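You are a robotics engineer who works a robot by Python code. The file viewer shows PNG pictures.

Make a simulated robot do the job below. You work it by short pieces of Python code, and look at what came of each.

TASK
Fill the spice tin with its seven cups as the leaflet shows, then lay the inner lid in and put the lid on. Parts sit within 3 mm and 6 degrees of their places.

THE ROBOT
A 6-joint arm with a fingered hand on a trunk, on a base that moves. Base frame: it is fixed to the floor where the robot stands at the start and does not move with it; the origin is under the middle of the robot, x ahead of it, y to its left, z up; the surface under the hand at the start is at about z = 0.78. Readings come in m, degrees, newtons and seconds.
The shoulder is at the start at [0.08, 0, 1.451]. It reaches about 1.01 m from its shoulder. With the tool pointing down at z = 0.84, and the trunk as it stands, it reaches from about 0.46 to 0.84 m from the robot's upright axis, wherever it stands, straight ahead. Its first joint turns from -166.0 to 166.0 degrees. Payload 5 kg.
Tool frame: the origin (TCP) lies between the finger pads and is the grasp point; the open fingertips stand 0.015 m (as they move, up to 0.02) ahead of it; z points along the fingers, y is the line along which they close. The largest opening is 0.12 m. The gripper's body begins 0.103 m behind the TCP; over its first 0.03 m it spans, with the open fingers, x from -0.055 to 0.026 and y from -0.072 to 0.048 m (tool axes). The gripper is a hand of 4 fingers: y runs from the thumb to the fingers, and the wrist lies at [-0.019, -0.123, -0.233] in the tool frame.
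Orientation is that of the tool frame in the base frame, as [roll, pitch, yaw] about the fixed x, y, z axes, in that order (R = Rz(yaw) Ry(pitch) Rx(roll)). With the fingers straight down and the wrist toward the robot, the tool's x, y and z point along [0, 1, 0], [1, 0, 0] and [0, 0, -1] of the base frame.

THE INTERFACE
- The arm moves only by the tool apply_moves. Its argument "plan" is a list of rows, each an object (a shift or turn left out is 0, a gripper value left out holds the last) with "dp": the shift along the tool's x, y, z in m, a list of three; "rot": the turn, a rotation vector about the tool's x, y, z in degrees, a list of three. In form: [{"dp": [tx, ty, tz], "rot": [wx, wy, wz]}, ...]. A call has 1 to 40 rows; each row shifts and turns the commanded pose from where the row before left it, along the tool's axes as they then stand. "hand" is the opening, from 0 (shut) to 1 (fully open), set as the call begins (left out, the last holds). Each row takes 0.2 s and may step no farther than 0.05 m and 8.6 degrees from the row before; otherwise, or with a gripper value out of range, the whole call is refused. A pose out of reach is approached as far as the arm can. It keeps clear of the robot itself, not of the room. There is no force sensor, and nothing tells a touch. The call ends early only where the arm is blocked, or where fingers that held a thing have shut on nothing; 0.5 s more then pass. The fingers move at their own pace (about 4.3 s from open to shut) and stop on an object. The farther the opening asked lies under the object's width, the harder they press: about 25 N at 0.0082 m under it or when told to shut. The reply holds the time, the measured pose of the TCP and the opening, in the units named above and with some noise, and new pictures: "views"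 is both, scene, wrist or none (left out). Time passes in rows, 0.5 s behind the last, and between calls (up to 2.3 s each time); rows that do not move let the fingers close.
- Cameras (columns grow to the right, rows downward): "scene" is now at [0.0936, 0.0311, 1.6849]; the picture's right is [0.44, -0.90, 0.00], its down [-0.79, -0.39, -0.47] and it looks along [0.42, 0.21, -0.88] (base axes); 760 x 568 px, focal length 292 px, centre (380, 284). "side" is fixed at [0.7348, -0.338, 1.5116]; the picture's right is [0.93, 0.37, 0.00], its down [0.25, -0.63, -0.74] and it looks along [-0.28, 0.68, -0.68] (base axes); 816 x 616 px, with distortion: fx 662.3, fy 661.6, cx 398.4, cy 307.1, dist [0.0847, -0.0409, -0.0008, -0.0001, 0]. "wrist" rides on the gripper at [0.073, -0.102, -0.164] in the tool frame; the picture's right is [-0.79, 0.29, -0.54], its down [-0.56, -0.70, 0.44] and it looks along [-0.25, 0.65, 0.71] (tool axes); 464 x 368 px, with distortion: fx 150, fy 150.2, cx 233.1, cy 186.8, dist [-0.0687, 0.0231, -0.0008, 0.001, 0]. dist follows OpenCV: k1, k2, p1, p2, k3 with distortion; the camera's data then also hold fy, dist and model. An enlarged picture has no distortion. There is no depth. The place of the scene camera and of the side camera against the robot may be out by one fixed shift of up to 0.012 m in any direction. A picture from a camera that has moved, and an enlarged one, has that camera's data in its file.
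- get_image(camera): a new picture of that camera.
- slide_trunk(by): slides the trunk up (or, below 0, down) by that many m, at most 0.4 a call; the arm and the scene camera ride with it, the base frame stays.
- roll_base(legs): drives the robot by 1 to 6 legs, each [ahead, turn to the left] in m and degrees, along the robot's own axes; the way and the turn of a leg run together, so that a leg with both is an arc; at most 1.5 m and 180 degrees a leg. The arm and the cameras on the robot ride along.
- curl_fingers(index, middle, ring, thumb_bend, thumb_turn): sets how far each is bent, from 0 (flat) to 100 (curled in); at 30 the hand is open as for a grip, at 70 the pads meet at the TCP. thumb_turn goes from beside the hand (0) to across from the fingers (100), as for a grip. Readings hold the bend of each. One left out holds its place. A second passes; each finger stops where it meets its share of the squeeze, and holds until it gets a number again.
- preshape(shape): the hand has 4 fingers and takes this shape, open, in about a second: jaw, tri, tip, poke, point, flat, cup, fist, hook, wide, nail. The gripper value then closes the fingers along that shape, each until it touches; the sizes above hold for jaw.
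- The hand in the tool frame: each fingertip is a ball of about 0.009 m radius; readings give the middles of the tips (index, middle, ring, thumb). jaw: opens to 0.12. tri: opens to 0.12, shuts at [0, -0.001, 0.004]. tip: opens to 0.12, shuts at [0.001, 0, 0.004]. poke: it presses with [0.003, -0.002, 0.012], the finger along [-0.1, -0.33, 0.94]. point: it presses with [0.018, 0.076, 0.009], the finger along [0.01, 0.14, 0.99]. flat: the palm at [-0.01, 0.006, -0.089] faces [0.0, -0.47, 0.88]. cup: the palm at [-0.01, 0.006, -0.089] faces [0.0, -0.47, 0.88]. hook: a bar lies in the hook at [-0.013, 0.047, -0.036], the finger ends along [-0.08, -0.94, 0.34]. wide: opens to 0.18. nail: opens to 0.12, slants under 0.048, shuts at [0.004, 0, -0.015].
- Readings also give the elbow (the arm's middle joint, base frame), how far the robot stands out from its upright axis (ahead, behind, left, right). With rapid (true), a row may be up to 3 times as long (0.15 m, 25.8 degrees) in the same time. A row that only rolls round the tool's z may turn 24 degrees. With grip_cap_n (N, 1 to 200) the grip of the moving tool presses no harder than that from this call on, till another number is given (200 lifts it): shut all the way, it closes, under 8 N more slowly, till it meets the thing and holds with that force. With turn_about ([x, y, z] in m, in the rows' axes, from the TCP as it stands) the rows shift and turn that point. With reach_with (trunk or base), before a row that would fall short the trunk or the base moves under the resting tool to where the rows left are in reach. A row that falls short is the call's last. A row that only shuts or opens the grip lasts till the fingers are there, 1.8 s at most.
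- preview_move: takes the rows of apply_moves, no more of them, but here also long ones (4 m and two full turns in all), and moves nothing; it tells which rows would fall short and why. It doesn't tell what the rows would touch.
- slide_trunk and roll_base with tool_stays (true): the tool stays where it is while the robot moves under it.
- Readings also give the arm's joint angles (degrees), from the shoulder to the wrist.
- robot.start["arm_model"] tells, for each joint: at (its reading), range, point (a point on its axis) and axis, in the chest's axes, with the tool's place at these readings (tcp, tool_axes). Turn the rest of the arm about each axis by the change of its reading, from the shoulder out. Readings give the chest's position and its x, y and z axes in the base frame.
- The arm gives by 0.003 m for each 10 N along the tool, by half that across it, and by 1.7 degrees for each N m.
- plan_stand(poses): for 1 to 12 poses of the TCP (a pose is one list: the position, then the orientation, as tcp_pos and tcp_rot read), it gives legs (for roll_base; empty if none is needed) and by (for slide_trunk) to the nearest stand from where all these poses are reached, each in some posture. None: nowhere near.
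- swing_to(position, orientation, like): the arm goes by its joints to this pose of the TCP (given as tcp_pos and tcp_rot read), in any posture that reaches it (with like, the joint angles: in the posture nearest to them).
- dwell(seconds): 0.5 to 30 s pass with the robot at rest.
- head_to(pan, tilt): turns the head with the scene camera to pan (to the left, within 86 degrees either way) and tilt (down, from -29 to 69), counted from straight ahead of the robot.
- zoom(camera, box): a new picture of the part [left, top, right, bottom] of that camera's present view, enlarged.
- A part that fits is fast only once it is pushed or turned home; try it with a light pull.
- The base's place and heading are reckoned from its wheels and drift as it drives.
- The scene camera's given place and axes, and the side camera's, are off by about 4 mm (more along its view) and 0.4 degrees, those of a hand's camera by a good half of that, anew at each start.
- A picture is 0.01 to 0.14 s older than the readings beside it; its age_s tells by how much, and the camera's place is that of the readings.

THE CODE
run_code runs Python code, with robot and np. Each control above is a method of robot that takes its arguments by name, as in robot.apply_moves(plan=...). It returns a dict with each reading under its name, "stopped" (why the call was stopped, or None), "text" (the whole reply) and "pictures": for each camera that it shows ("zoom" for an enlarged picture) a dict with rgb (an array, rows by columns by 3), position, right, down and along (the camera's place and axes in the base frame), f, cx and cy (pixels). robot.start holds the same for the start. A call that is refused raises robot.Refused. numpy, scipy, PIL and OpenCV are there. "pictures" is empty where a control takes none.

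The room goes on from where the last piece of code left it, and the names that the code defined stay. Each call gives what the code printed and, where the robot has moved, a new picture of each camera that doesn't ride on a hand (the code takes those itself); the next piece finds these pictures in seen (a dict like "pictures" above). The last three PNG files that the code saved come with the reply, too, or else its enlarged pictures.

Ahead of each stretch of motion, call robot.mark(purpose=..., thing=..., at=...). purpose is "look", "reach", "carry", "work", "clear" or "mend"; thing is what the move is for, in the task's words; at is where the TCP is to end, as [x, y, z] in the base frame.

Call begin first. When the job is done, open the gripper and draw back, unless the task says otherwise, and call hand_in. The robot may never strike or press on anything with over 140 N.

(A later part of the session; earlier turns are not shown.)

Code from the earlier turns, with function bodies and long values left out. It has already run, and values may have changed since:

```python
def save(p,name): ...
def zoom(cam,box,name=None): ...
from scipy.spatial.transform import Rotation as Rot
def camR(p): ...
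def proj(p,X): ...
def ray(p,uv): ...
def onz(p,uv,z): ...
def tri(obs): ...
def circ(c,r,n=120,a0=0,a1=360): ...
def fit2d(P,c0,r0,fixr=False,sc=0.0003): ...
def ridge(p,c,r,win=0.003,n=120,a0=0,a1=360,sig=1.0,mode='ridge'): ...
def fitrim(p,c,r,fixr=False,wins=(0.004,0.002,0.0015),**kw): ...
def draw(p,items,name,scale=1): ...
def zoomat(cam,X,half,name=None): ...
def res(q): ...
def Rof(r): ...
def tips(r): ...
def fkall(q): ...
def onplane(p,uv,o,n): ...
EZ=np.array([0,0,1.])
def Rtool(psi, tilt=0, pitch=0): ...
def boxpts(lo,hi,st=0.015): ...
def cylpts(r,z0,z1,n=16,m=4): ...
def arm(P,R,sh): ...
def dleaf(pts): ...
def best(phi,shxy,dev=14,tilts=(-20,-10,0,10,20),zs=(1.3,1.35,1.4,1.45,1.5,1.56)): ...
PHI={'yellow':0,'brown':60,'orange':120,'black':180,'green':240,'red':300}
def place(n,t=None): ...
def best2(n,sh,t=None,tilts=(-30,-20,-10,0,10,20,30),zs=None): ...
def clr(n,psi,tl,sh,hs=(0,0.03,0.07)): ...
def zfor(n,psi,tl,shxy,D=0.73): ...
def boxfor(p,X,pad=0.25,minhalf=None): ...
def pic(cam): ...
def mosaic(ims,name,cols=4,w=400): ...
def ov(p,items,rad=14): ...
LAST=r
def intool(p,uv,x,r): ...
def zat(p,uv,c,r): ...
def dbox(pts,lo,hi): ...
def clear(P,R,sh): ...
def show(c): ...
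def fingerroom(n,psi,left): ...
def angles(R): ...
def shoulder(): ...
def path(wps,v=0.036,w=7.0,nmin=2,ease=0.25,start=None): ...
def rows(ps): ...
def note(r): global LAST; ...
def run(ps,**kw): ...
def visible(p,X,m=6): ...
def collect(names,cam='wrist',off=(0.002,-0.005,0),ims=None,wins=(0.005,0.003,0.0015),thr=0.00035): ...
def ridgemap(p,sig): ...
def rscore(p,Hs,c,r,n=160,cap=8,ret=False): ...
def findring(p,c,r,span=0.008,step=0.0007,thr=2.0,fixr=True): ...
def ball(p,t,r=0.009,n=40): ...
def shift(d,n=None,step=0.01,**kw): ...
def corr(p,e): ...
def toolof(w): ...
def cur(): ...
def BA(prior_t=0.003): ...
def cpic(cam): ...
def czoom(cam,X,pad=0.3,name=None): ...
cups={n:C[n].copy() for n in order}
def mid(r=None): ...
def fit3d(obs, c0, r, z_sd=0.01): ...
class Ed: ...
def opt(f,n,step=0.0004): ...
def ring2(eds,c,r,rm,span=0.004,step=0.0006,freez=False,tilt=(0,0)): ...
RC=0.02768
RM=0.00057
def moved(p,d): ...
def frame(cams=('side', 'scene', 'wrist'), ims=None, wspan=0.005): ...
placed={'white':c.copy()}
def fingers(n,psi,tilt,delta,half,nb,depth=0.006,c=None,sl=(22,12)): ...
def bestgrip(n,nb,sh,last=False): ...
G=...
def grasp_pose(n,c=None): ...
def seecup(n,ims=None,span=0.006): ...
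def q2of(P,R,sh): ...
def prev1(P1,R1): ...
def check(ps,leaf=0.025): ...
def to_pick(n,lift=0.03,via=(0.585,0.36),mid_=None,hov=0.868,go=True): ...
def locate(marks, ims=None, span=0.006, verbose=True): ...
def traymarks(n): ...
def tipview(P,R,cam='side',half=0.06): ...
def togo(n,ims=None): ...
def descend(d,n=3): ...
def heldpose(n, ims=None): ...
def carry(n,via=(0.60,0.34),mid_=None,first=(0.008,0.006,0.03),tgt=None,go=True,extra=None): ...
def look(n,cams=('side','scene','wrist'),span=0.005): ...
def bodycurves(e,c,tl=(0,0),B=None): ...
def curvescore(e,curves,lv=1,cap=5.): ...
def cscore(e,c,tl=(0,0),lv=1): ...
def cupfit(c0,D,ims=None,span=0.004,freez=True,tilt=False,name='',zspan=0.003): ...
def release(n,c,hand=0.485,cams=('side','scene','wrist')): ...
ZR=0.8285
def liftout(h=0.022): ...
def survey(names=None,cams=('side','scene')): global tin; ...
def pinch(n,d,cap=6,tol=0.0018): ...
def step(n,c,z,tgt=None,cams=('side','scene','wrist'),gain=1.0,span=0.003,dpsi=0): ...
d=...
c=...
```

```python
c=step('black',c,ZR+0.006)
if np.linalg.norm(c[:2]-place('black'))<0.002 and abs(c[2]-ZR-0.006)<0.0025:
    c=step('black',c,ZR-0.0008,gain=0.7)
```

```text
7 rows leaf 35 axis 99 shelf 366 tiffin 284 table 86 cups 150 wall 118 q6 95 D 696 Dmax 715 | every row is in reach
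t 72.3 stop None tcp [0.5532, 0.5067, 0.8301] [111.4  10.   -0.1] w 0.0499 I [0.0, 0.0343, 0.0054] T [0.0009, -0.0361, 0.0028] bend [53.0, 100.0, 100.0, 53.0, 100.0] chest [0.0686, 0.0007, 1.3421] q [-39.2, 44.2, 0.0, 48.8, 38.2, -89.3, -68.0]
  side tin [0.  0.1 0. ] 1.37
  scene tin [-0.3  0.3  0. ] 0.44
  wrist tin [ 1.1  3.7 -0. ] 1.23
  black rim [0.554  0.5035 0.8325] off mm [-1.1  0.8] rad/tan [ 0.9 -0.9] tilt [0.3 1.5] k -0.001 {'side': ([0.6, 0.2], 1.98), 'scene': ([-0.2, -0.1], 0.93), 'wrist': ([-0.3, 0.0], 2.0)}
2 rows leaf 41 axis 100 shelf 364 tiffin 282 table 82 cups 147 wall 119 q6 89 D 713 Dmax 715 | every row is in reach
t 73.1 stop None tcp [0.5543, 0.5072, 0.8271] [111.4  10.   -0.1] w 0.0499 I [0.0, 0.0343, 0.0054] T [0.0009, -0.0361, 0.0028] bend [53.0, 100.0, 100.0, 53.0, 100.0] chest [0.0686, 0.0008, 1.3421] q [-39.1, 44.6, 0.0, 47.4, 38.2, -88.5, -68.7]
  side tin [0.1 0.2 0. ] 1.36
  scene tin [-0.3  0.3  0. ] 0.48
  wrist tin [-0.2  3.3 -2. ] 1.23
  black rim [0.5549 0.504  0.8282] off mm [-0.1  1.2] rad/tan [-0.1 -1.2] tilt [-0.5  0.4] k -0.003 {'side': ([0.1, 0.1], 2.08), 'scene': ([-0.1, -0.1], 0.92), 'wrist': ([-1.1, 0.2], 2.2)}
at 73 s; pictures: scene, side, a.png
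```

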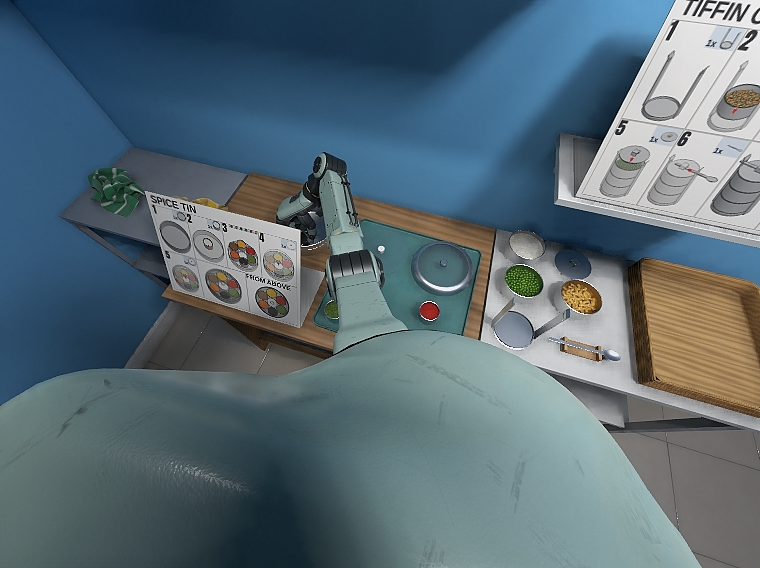

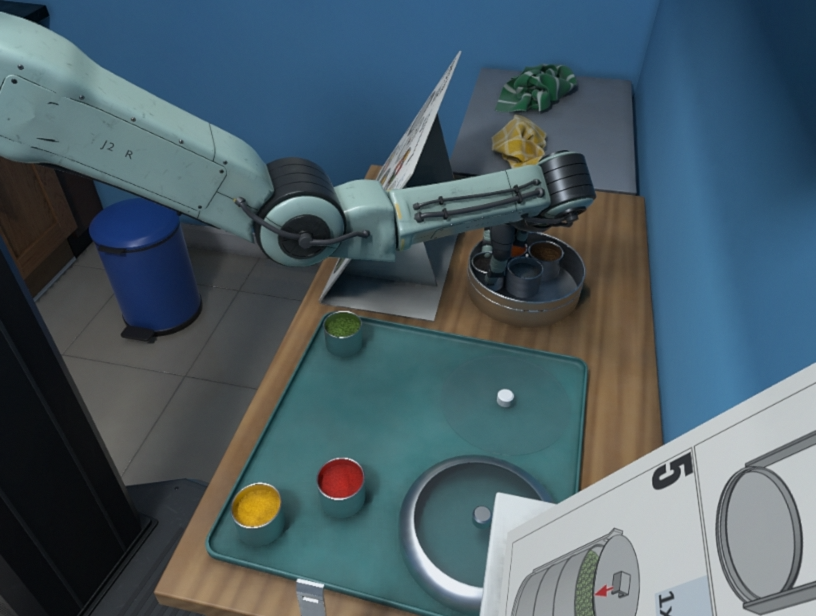

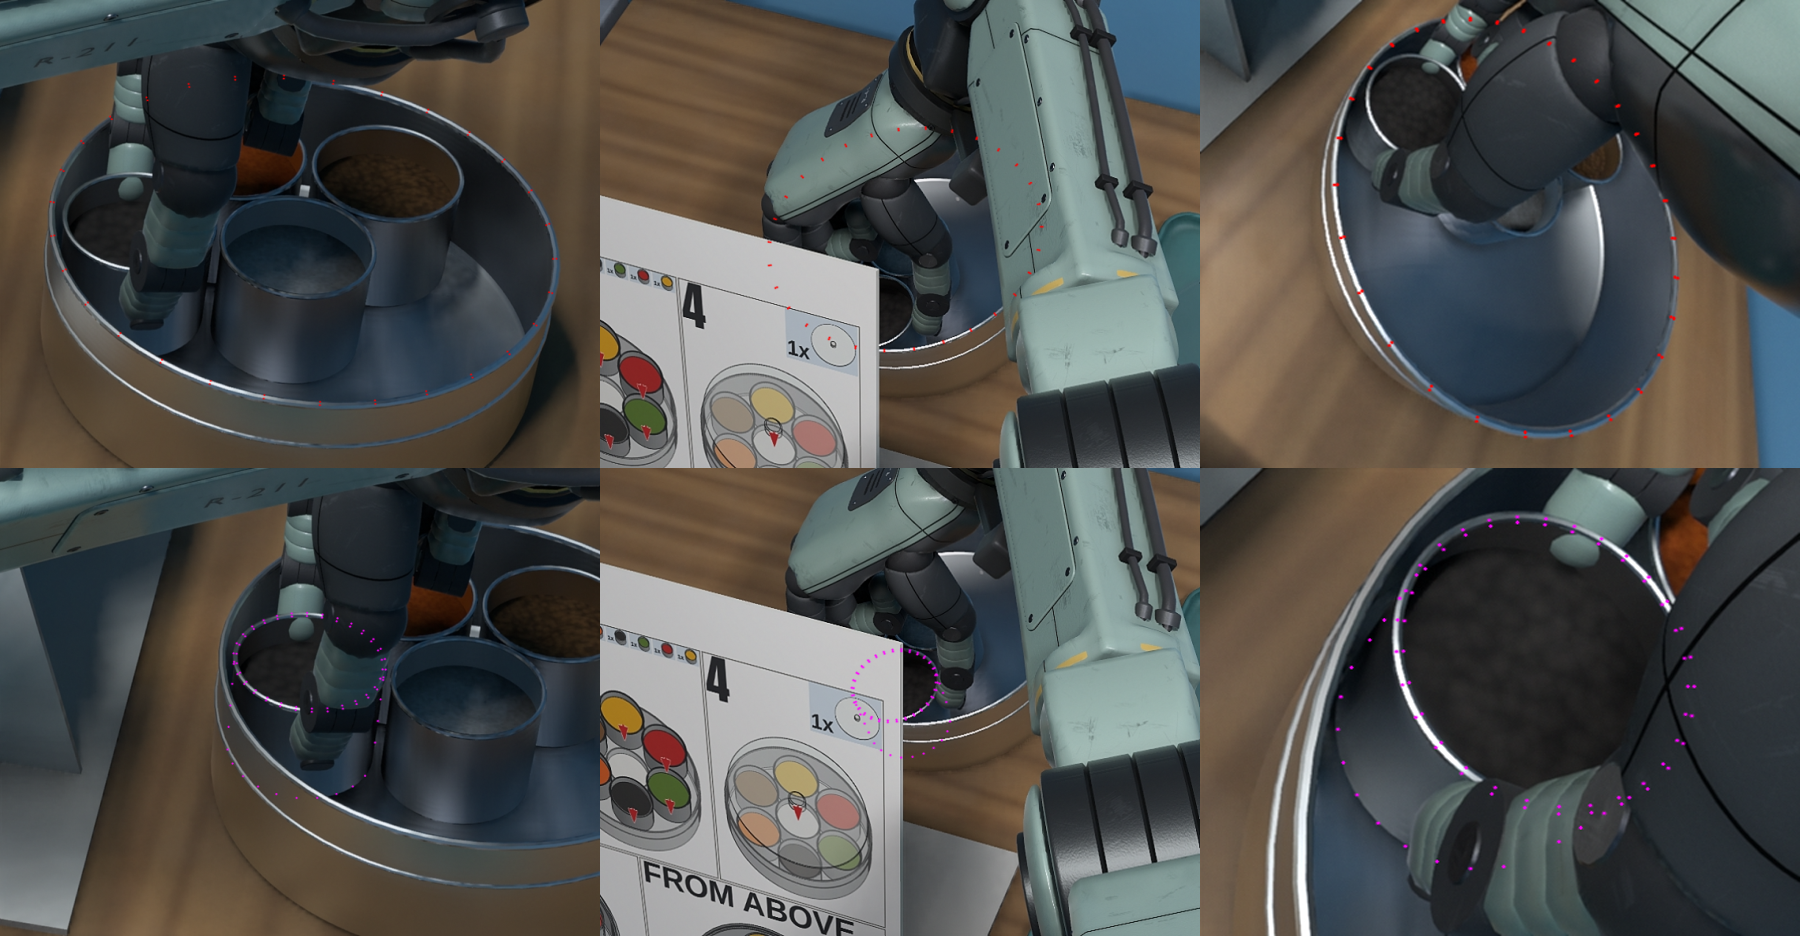

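```python
c=release('black',c); placed['black']=c
if np.linalg.norm(c[:2]-place('black'))<0.0018:
    liftout()
    G['green']['depth']=0.005
    if to_pick('green',lift=0.012,via=(0.55,0.33),mid_=(108,0),hov=0.864):
        ims=survey(); i2=[]; d=togo('green',i2); mosaic(ims+[i2[0],i2[-1]],'a.png',2,600)
```

```text
t 74.6 stop None tcp [0.5543, 0.507, 0.8267] [111.4  10.   -0.1] w 0.0583 I [0.0002, 0.0384, 0.0051] T [-0.0002, -0.0388, 0.0036] bend [50.0, 94.0, 96.0, 50.0, 100.0] chest [0.0685, 0.0006, 1.3421] q [-39.1, 44.6, 0.0, 47.3, 38.2, -88.5, -68.7]
  side tin [0.1 0.1 0. ] 1.35
  scene tin [-0.3  0.2  0. ] 0.48
  wrist tin [-0.3  3.3 -0.7] 1.15
  black rim [0.5553 0.5028 0.8285] off mm [0.3 0.1] rad/tan [-0.3 -0. ] tilt [0.1 0.3] k -0.002 {'side': ([0.0, -0.0], 1.94), 'scene': ([0.1, 0.1], 1.03), 'wrist': ([-0.9, 0.0], 2.16)}
t 75.6 stop None tcp [0.5558, 0.5083, 0.8476] [111.4   9.9  -0.1] w 0.0583 I [0.0002, 0.0384, 0.0051] T [-0.0002, -0.0388, 0.0036] bend [50.0, 93.0, 95.0, 50.0, 100.0] chest [0.0684, 0.0005, 1.3421] q [-39.2, 44.5, 0.0, 51.3, 38.2, -91.4, -66.3]
13 rows leaf 38 axis 103 shelf 267 tiffin 196 table 103 cups 70 wall 118 q6 107 D 386 Dmax 708 | every row is in reach
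t 78.7 stop None tcp [0.3919, 0.2787, 0.8509] [105.2 -12.8   0.1] w 0.0741 I [-0.0006, 0.0478, 0.0053] T [-0.0001, -0.0482, 0.0031] bend [44.0, 93.0, 95.0, 46.0, 100.0] chest [0.0685, 0.0005, 1.3421] q [-31.9, -8.0, 0.0, 130.5, 31.9, -97.5, -66.1]
  side tin [0.2 0.  0. ] 1.51
  scene tin [-0.3  0.2  0. ] 1.38
  white rim [0.6131 0.5126 0.8285] off mm [-0.3  0.3] rad/tan [-0.3  0.3] tilt [-0.  0.] k 0.012 {'side': ([0.0, 0.0], 2.66), 'scene': ([0.0, -0.0], 2.29)}
  brown rim [0.6344 0.5668 0.8285] off mm [ 0.  -0.9] rad/tan [-0.9 -0.4] tilt [-0.  0.] k 0.012 {'side': ([0.1, 0.0], 2.51), 'scene': ([-0.1, -0.1], 2.3)}
  orange rim [0.5763 0.5568 0.8285] off mm [ 0.3 -1.3] rad/tan [-1.2  0.6] tilt [ 0. -0.] k 0.012 {'side': ([-0.1, 0.1], 2.3), 'scene': ([0.1, -0.0], 1.33)}
  black rim [0.5552 0.5031 0.8285] off mm [0.2 0.4] rad/tan [-0.2 -0.3] tilt [-0. -0.] k 0.012 {'side': ([0.0, -0.2], 3.01), 'scene': ([-0.7, 0.7], 1.12)}
  reading-true mm [ 1.3  3.3 -2.4] deg [-0.21 -0.06 -0.  ] {'green': 1.62}
  to go [  1.3   4.3 -26.3] hand axes [-2.4  3.8 26.3]
at 79 s; pictures: scene, side, a.png
```

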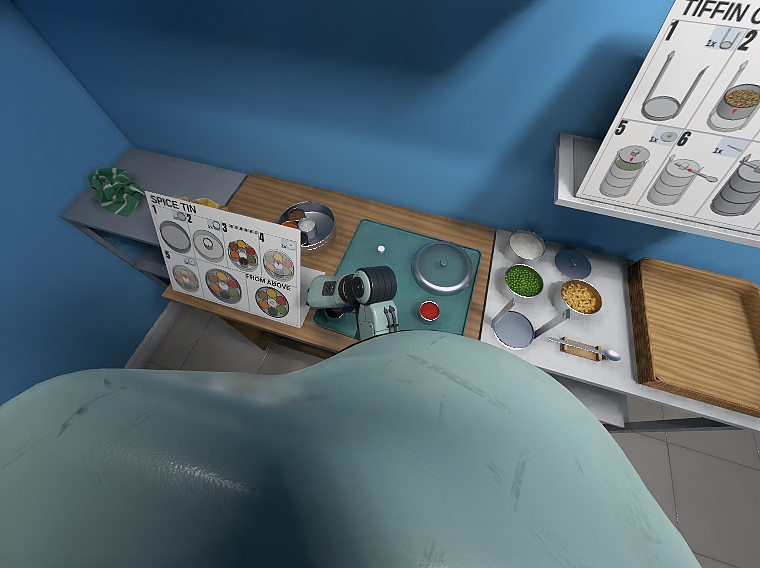

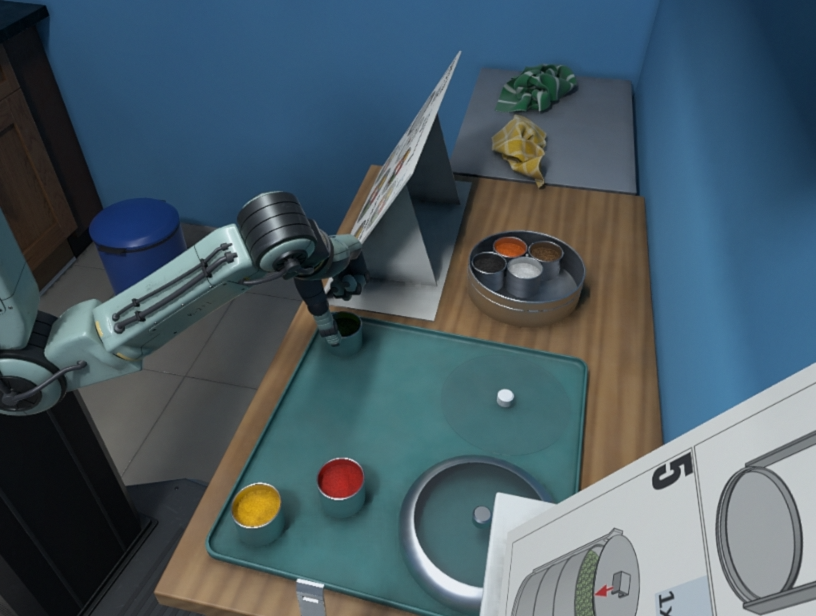

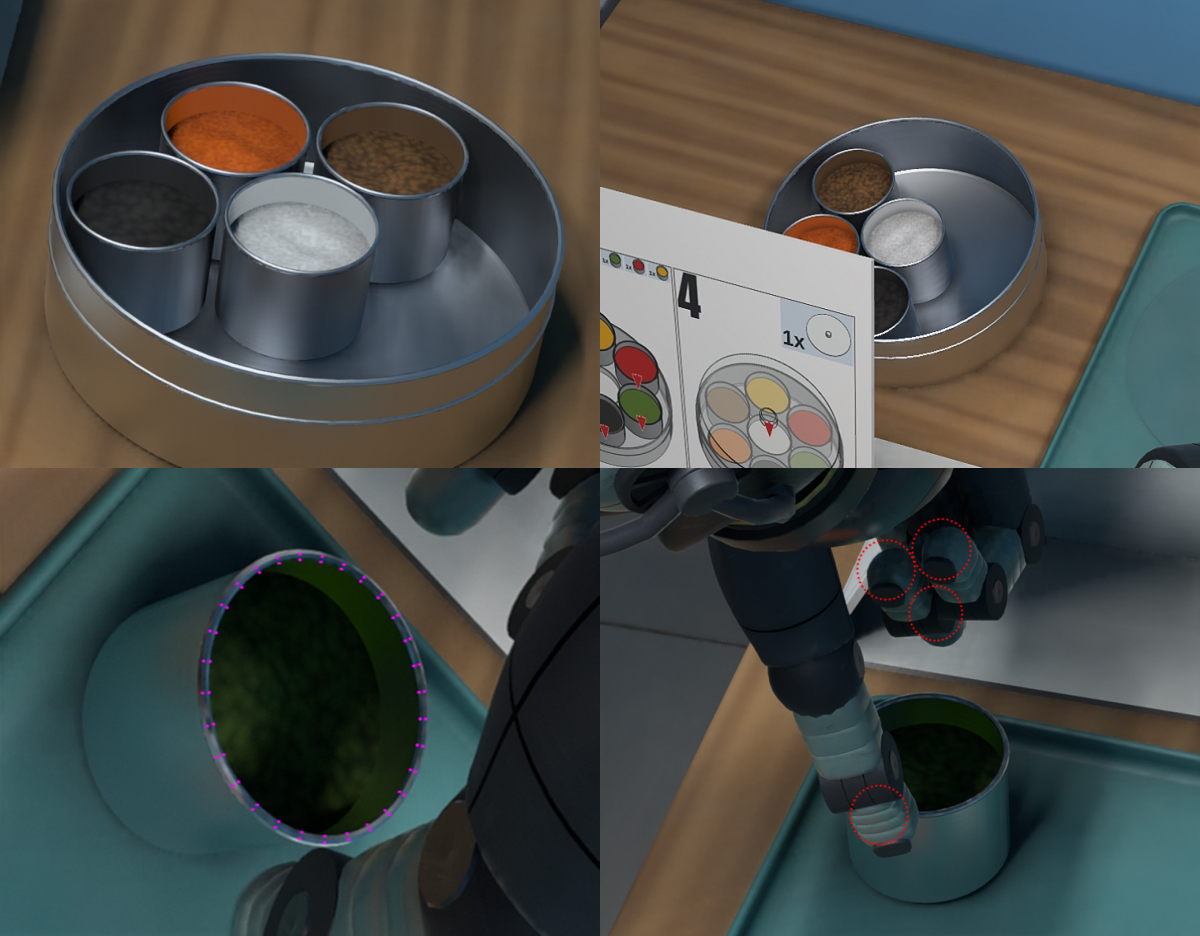

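```python
RMW=0.00082
def locate(marks,ims=None,span=0.005,verbose=True):
    w=cpic('wrist'); P,R=cur(); eds=[]
    for n,(c,r) in marks.items():
        if not visible(w,circ(c,r,24),2): continue
        eds.append((n,Ed(czoom('wrist',np.r_[circ(c,r+0.005,16),circ(c-[0,0,0.04],r+0.005,16)],0.04),(2.5,1.1)),c,r))
    def f(x,lv=1,each=False):
        Rr=Rot.from_rotvec(x[3:]).as_matrix(); n_=Rr@EZ; tl=n_[:2]/n_[2]
        L=[e.score(P+Rr@(c-P)+x[:3],r,RMW,lv,tl)+curvescore(e,bodycurves(e,P+Rr@(c-P)+x[:3],tl),lv) for _,e,c,r in eds]
        return L if each else sum(L)-0.04*np.sum((x[3:]/0.008)**2)
    g=np.arange(-span,span+1e-9,0.001); inits=sorted([np.array([x,y,z,0,0,0]) for x in g for y in g for z in (-0.002,-0.001,0,0.001)],key=lambda d:-f(d,0)); best=(-1,None)
    for x in inits[:4]:
        for it in range(2):
            dx,s=opt(lambda q:f(x+q),6,[0.0005]*3+[0.004]*3); x=x+dx
        if s>best[0]: best=(s,x)
    x=best[1]; Rr=Rot.from_rotvec(x[3:]).as_matrix()
    if verbose: print('  reading-true mm',(x[:3]*1e3).round(1),'deg',np.degrees(x[3:]).round(2),{e[0]:round(float(s),2) for e,s in zip(eds,f(x,1,True))})
    if ims is not None:
        n_=Rr@EZ; tl=n_[:2]/n_[2]
        for _,e,c,r in eds: cc=P+Rr@(c-P)+x[:3]; ims.append(ov(e.p,[(u[::6],(255,0,255)) for u in e.sil(cc,r,RMW,tl)+bodycurves(e,cc,tl)],10))
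    return P-Rr.T@x[:3],Rr.T@R
i2=[]; d=togo('green',i2); mosaic([i2[0],i2[-1]],'a.png',2,800)
for psi in (153,155,157):
  for t in (-13,-10):
    cs=[clear(np.r_[place('green')+[0,0.004],0.828+h],Rtool(psi+9.3,t),shoulder()) for h in (0,0.06)]
    print(psi,t,fingers('green',psi+9.3,t,0.0015,0.0385,['white','black'],0.005,sl=(28,15)).round(1),cs[0]['D'],cs[1]['q6'])
```

```text
reading-true mm [0.1 1.4 0.2] deg [ 0.14 -0.15 -0.  ] {'green': 2.4}
  to go [  0.1   2.3 -23.6] hand axes [-0.7  2.2 23.6]
153 -13 [ 0.8 -1.4  6.5 33.3] 0.73244123756395 0.10951686404464456
153 -10 [ 1.5 -1.4  7.3 33.3] 0.7409047765262999 0.10953157010870108
155 -13 [-0.2 -0.   7.7 32.2] 0.7362303425056155 0.10991740820611988
155 -10 [ 0.4 -0.   8.5 32.2] 0.7444838681791301 0.10979581622931515
157 -13 [-1.3  1.3  8.8 31. ] 0.7399698324835915 0.11026270485862173
157 -10 [-0.6  1.3  9.7 31. ] 0.7480047915798057 0.10998859463817093
at 79 s; pictures: a.png
```

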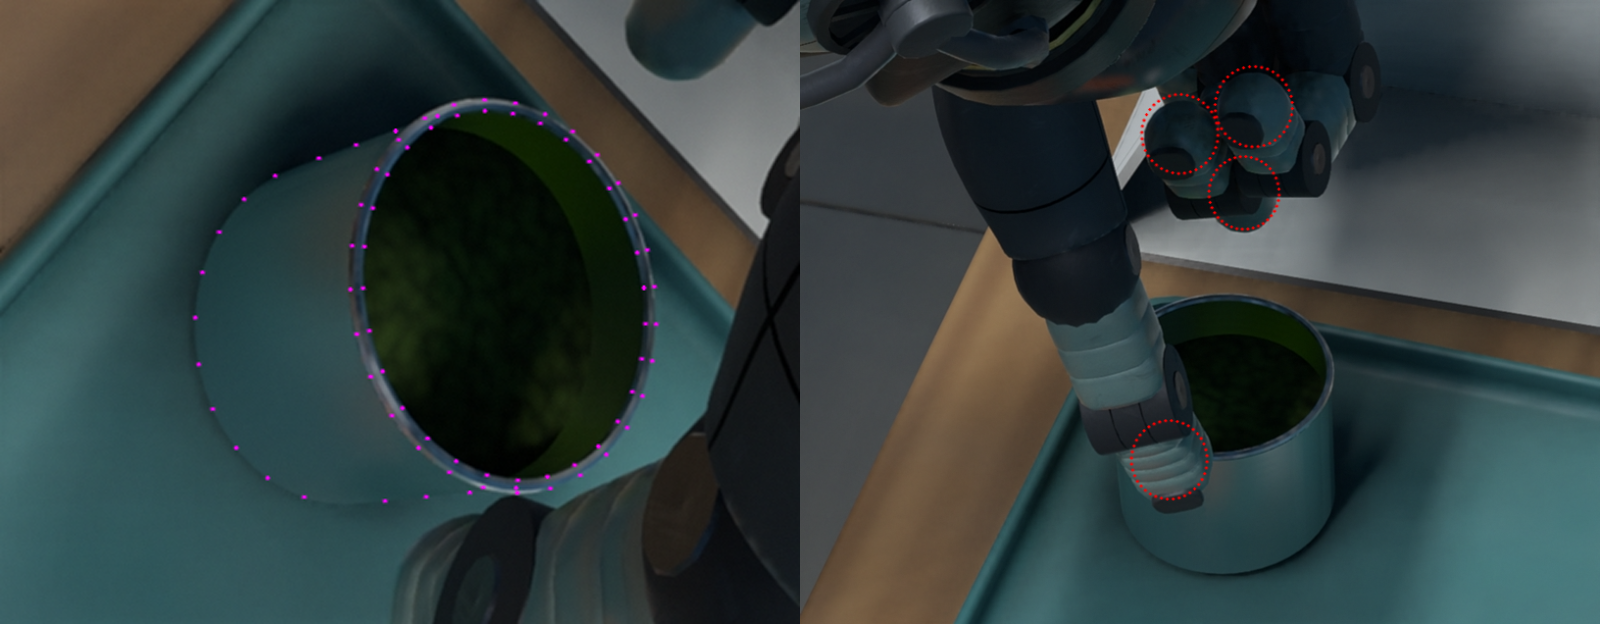

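```python
def cscore(e,c,tl=(0,0),lv=1):
    rm=RMW if np.linalg.norm(c-e.p['position'])<0.4 else RM
    return e.score(c,RC,rm,lv,tl)+curvescore(e,bodycurves(e,c,tl),lv)
if pinch('green',d,tol=0.0014):
    if carry('green',first=(0.008,0.0,0.025),extra=(0.50,0.29,0.875,120),via=(0.58,0.36),mid_=148): c=look('green')
```

```text
t 79.7 stop None tcp [0.393, 0.2831, 0.8277] [105.3 -12.7   0.1] w 0.0741 I [-0.0006, 0.0478, 0.0053] T [-0.0001, -0.0482, 0.0031] bend [44.0, 93.0, 95.0, 46.0, 100.0] chest [0.0685, 0.0005, 1.3421] q [-32.5, -9.2, 0.0, 127.3, 31.5, -93.5, -68.0]
  reading-true mm [-0.1  3.  -1.8] deg [-0.34 -0.34 -0.  ] {'green': 2.23}
  to go [ 0.3  0.1 -1.8] hand axes [-0.3  0.   1.8]
t 81.4 stop None tcp [0.393, 0.2831, 0.8273] [105.3 -12.7   0.1] w 0.0519 I [-0.0005, 0.034, 0.0044] T [-0.0004, -0.0364, 0.0021] bend [52.0, 96.0, 98.0, 52.0, 100.0] chest [0.0685, 0.0005, 1.3421] q [-32.5, -9.3, 0.0, 127.3, 31.5, -93.4, -68.1]
17 rows leaf 64 axis 144 shelf 249 tiffin 187 table 88 cups 48 wall 79 q6 116 D 395 Dmax 715 | would fall short: row 10, 11 (row 10: joint 5 at its end (1 is at the shoulder); short by 0.01 m and 3.0 degrees; another posture of the arm reaches the last pose; with reach_with the robot looks for a place from which the rows are in reach)
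NOT RUN
at 81 s; pictures: scene, side, 804_zoom.png
```

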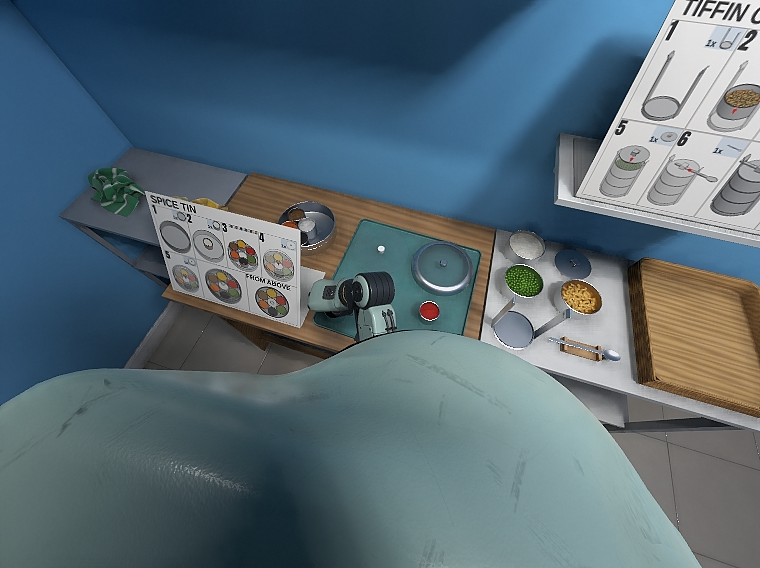

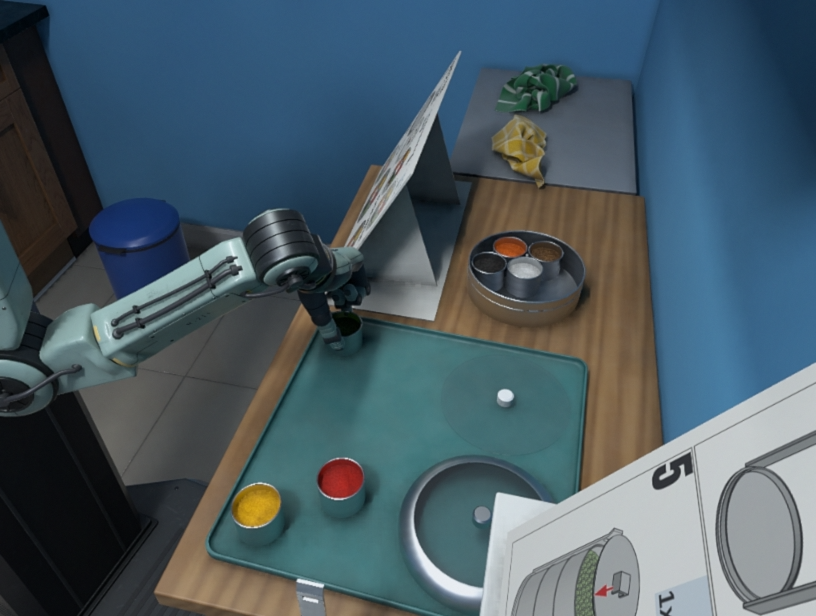

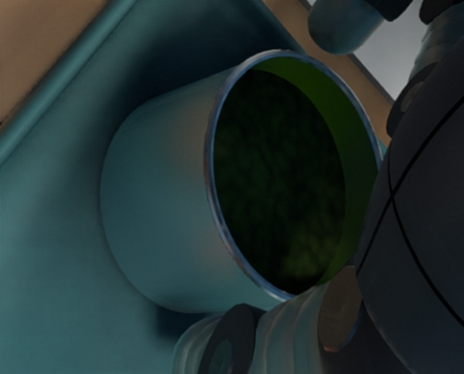

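```python
i2=[]; P,R=locate({'green':(cups['green'],RC)},i2)
print([((P+R@np.array(LAST['fingertips'][i]))-cups['green'])*1e3 for i in (0,3)])
i2.append(tipview(P,R,half=0.045)); mosaic(i2,'a.png',2,850)
```

```text
reading-true mm [-0.3  4.3 -1.8] deg [-0.18 -0.23 -0.  ] {'green': 1.9}
[array([-9.8001, 32.1493, -3.8535]), array([  8.1504, -35.9318,  -1.8041])]
at 81 s; pictures: a.png
```

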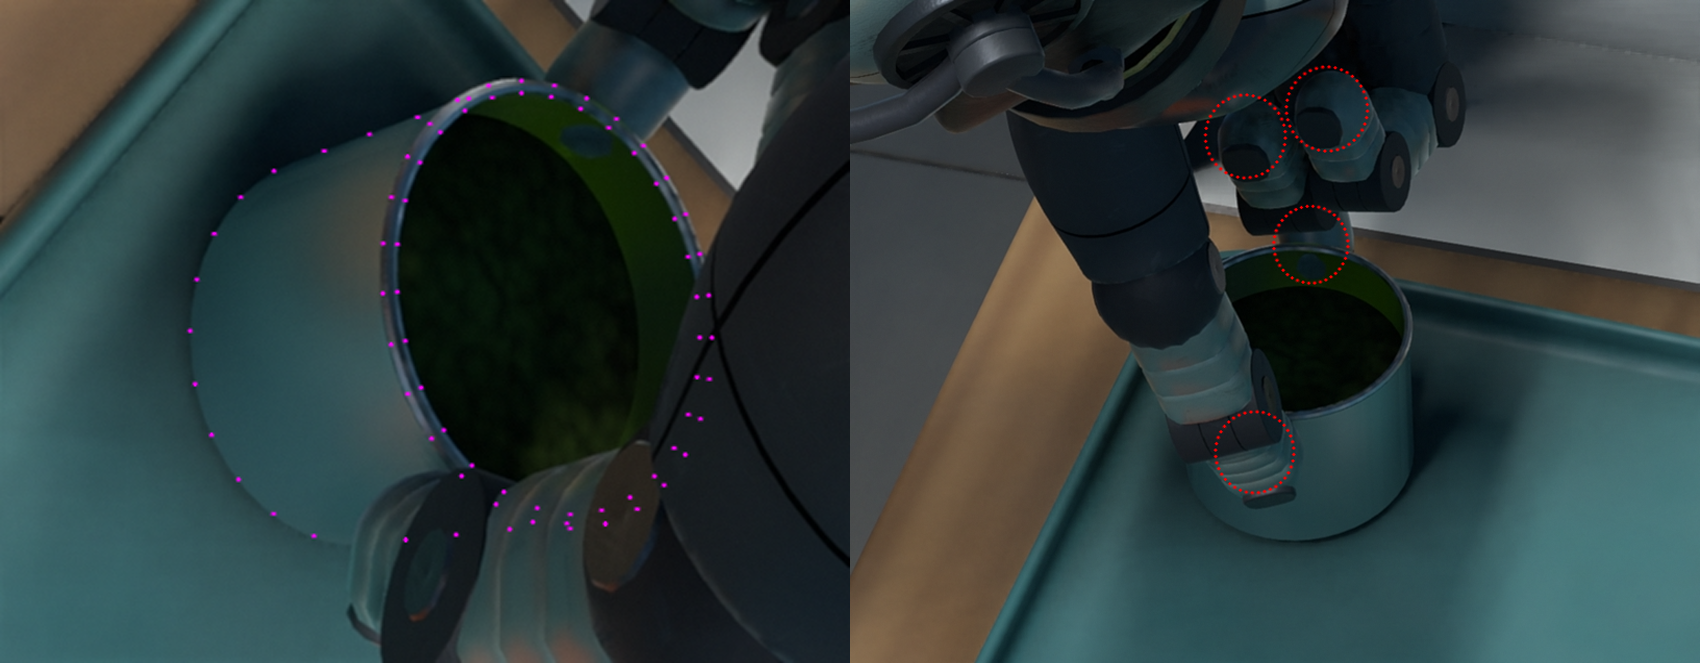

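```python
G['green']['depth']=0.0035
if carry('green',first=(0.008,0.0,0.018),extra=(0.51,0.295,0.862,110),via=(0.588,0.37),mid_=132): c=look('green')
```

```text
19 rows leaf 65 axis 144 shelf 258 tiffin 193 table 88 cups 48 wall 79 q6 113 D 400 Dmax 714 | every row is in reach
t 85.7 stop None tcp [0.5925, 0.4572, 0.882] [164.  -12.9   0.1] w 0.0518 I [-0.0005, 0.034, 0.0044] T [0.001, -0.0363, 0.0028] bend [52.0, 100.0, 100.0, 52.0, 100.0] chest [0.0685, 0.0006, 1.3421] q [-35.2, 49.2, 0.0, 49.0, 38.1, -110.1, -123.2]
  side tin [0.1 0.2 0. ] 1.07
  scene tin [0.  0.1 0. ] 0.92
  wrist tin [ 0.2  2.6 -2.1] 1.24
  green rim [0.5922 0.4537 0.8839] off mm [-0.3 -3.2] rad/tan [3.1 0.9] tilt [-0.1  1. ] k 0.007 {'side': ([0.0, 0.0], 2.46), 'scene': ([-0.0, -0.0], 1.86), 'wrist': ([-1.7, -0.4], 1.97)}
at 86 s; pictures: scene, side, a.png
```

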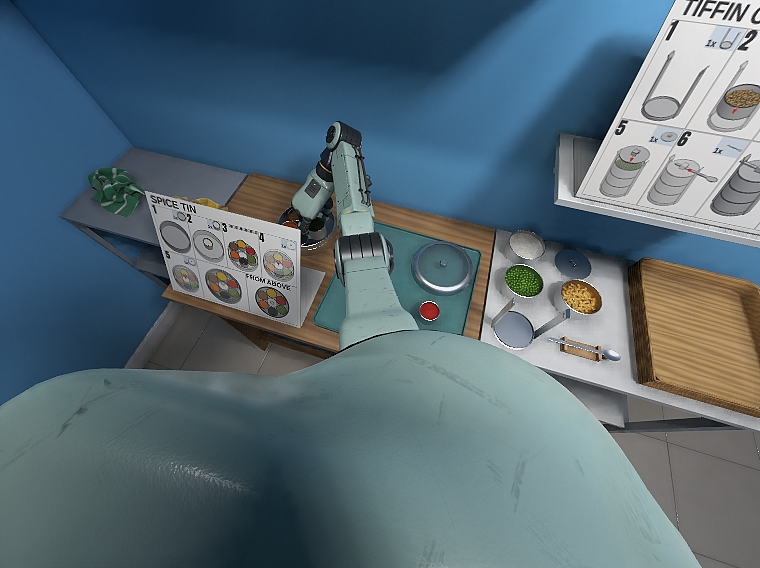

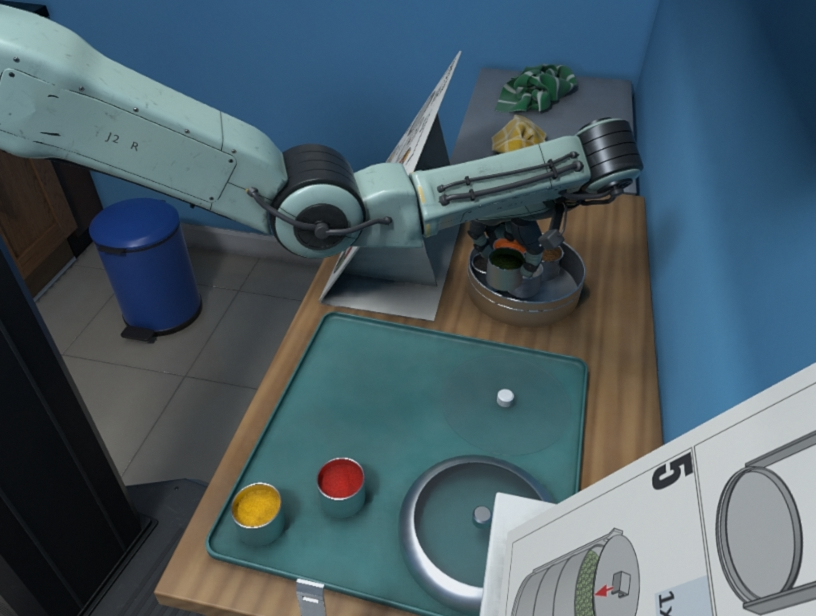

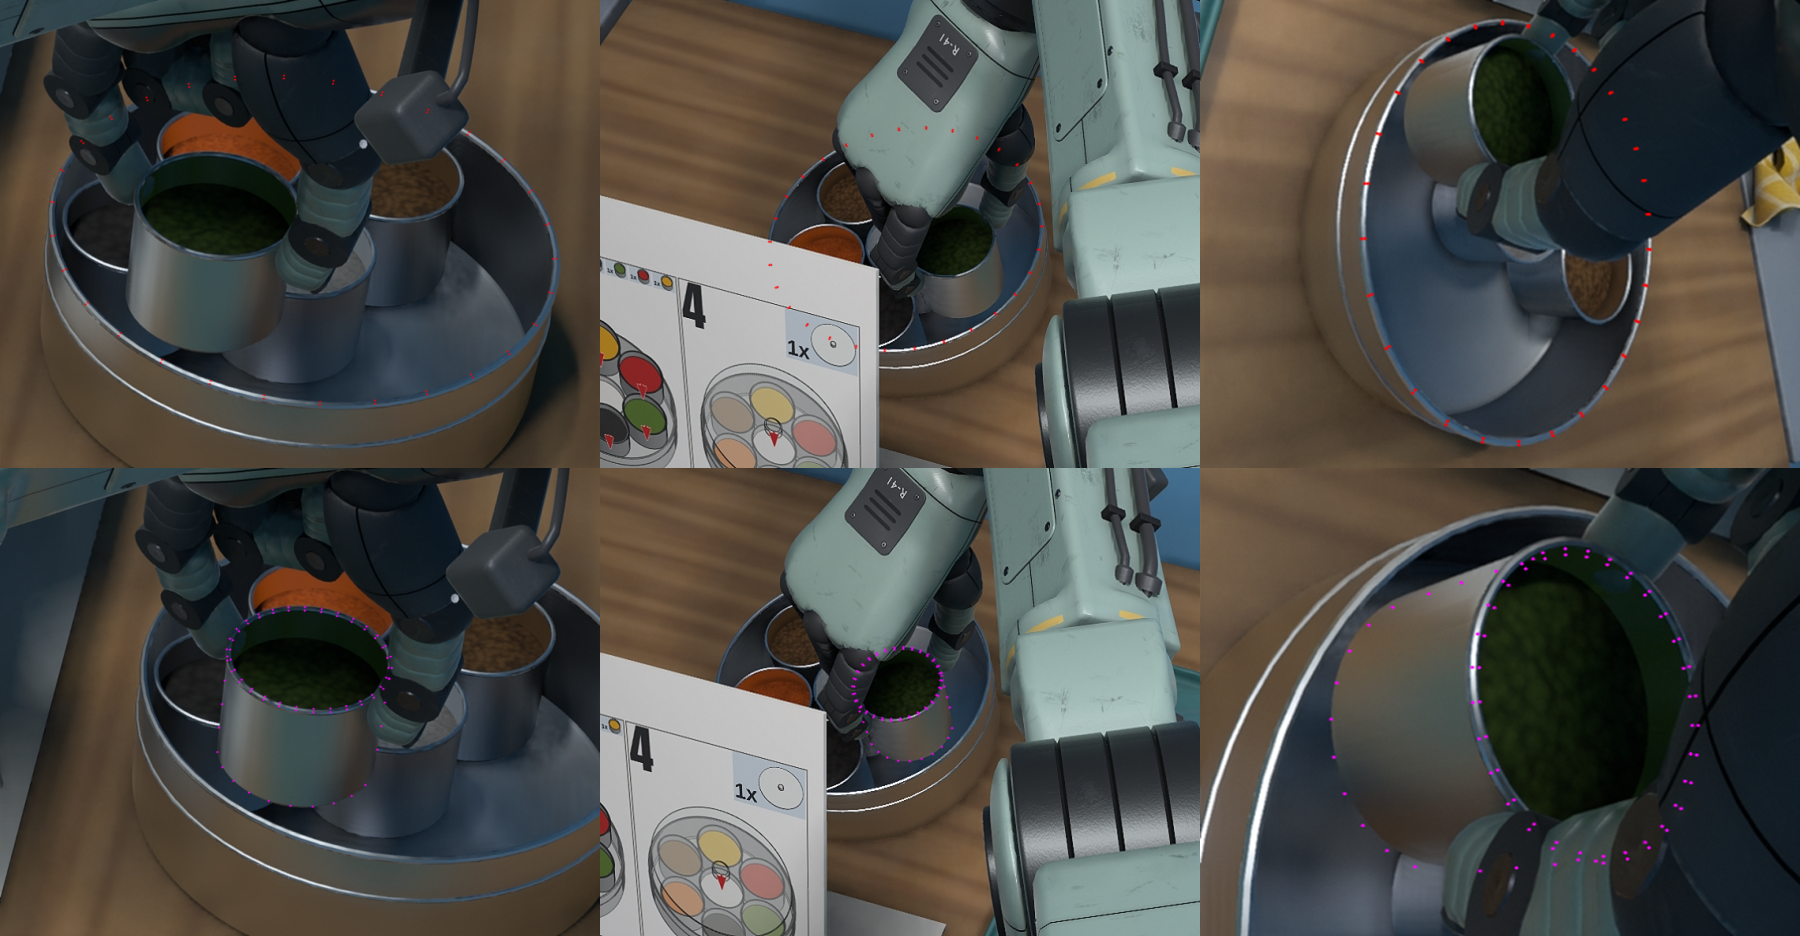

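```python
def rt_place(n,rad=0,tan=0):
    a=np.radians(PHI[n]+9.3); return place(n)+rad*np.array([np.cos(a),np.sin(a)])+tan*np.array([-np.sin(a),np.cos(a)])
tg=rt_place('green',-0.0003,0.0003)
c=step('green',c,ZR+0.006,tgt=tg)
```

```text
7 rows leaf 68 axis 138 shelf 339 tiffin 278 table 92 cups 129 wall 79 q6 110 D 711 Dmax 731 | every row is in reach
t 87.6 stop None tcp [0.592, 0.4605, 0.8319] [164.4 -12.8   0. ] w 0.0518 I [-0.0005, 0.034, 0.0044] T [-0.0004, -0.0368, 0.0032] bend [52.0, 100.0, 100.0, 52.0, 100.0] chest [0.0685, 0.0007, 1.3421] q [-35.5, 51.3, 0.0, 36.4, 36.3, -101.9, -130.0]
  side tin [0.1 0.2 0. ] 0.97
  scene tin [0. 0. 0.] 1.06
  wrist tin [ 0.4  4.1 -0.5] 1.0
  green rim [0.5936 0.4589 0.8349] off mm [1.1 1.9] rad/tan [-2.2  0.3] tilt [0.  0.1] k 0.018 {'side': ([0.0, 0.0], 1.39), 'scene': ([-0.0, -0.0], 1.05), 'wrist': ([-0.2, -0.1], 0.88)}
at 88 s; pictures: scene, side, a.png
```

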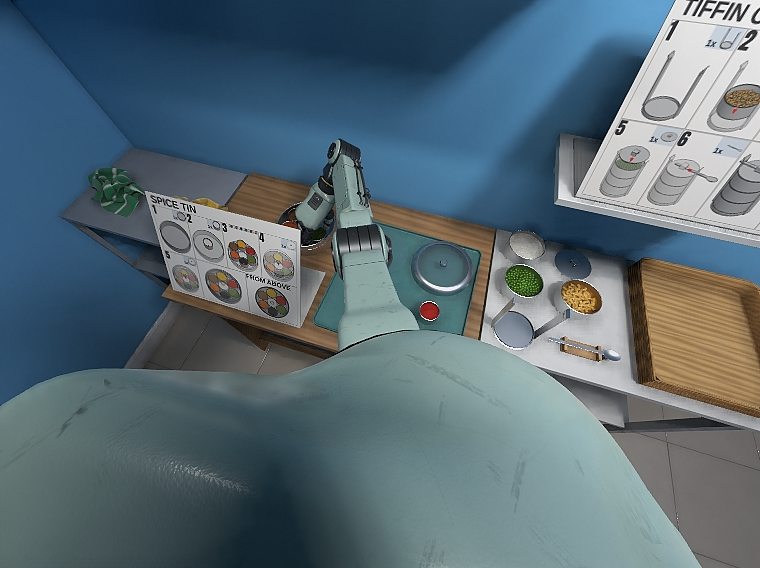

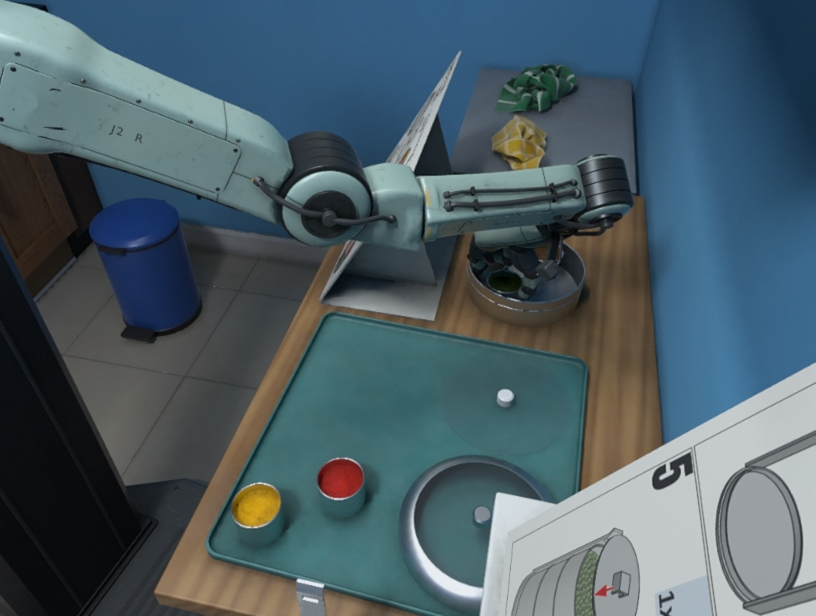

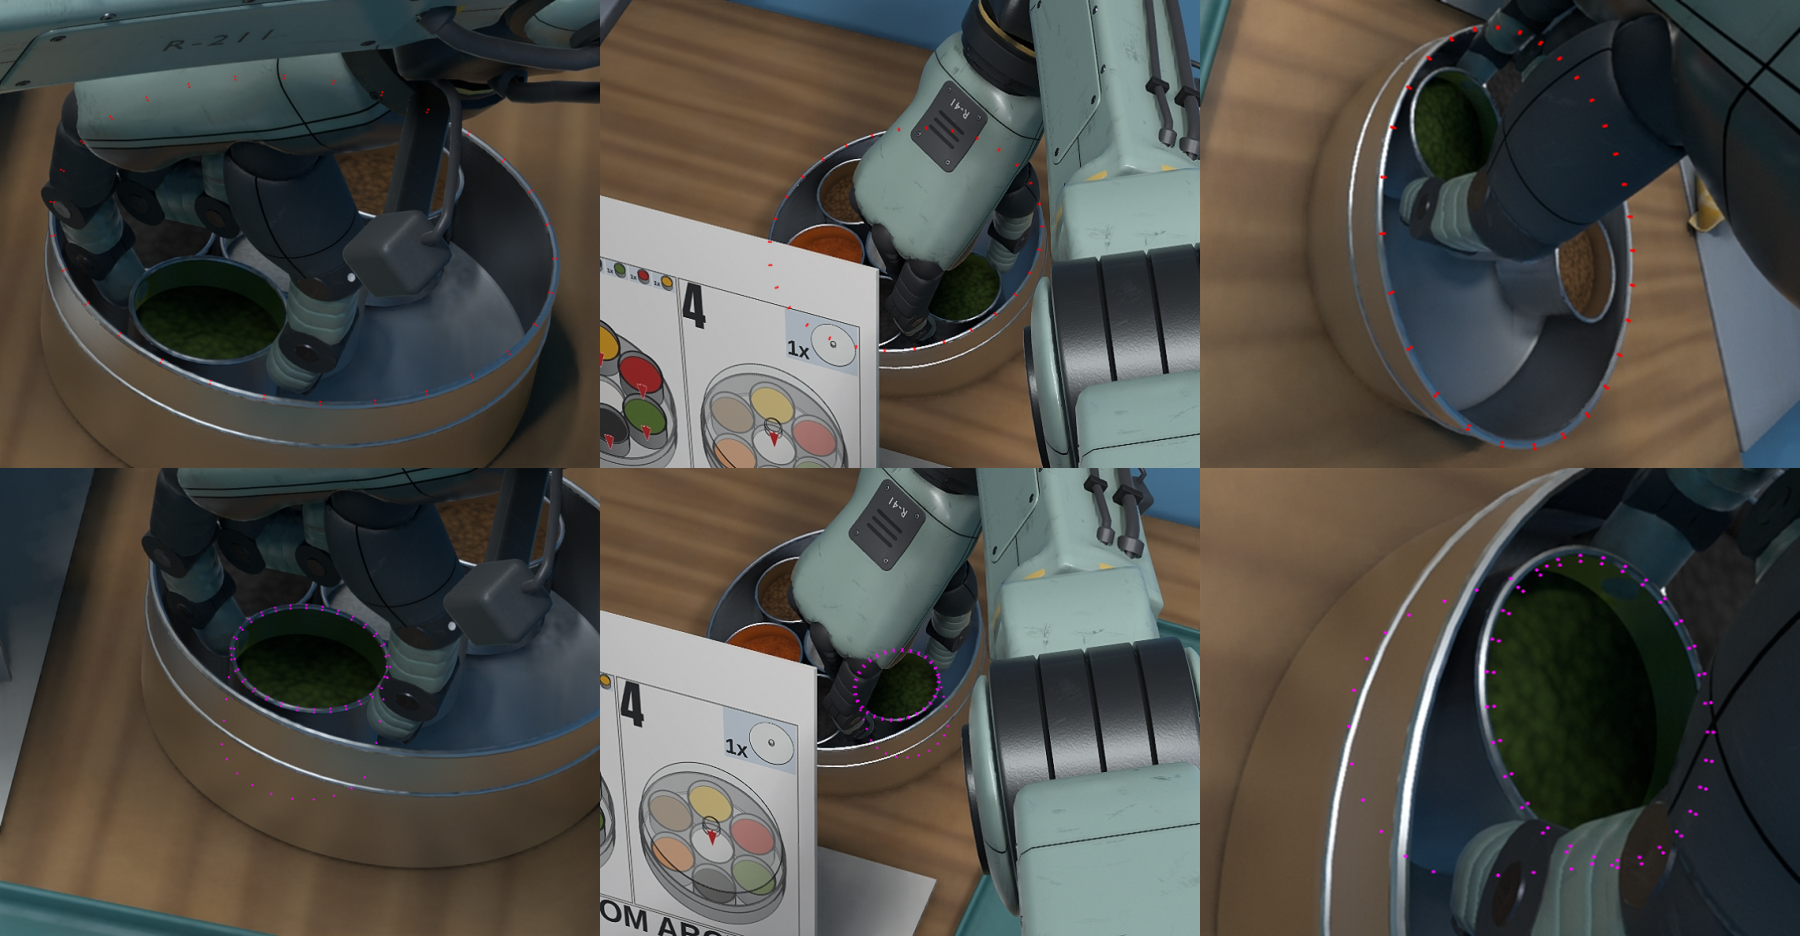

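```python
c=step('green',c,ZR-0.0003,tgt=tg,gain=0.9)
```

```text
2 rows leaf 67 axis 137 shelf 340 tiffin 287 table 86 cups 127 wall 78 q6 101 D 734 Dmax 735 | every row is in reach
t 88.3 stop None tcp [0.5924, 0.4594, 0.8265] [164.4 -12.8  -0.1] w 0.0518 I [-0.0005, 0.034, 0.0044] T [-0.0004, -0.0368, 0.0032] bend [52.0, 100.0, 100.0, 52.0, 100.0] chest [0.0687, 0.0007, 1.3421] q [-35.4, 51.2, 0.0, 35.4, 36.2, -101.1, -130.6]
  side tin [0.2 0.2 0. ] 0.87
  scene tin [-0.1  0.1  0. ] 1.06
  wrist tin [ 0.5  4.8 -1. ] 0.92
  green rim [0.5927 0.4578 0.828 ] off mm [0.1 0.8] rad/tan [-0.8 -0.2] tilt [1.1 0.1] k 0.005 {'side': ([-0.0, -0.0], 1.18), 'scene': ([-0.0, 0.0], 0.92), 'wrist': ([-0.1, -0.1], 0.57)}
at 88 s; pictures: scene, side, a.png
```

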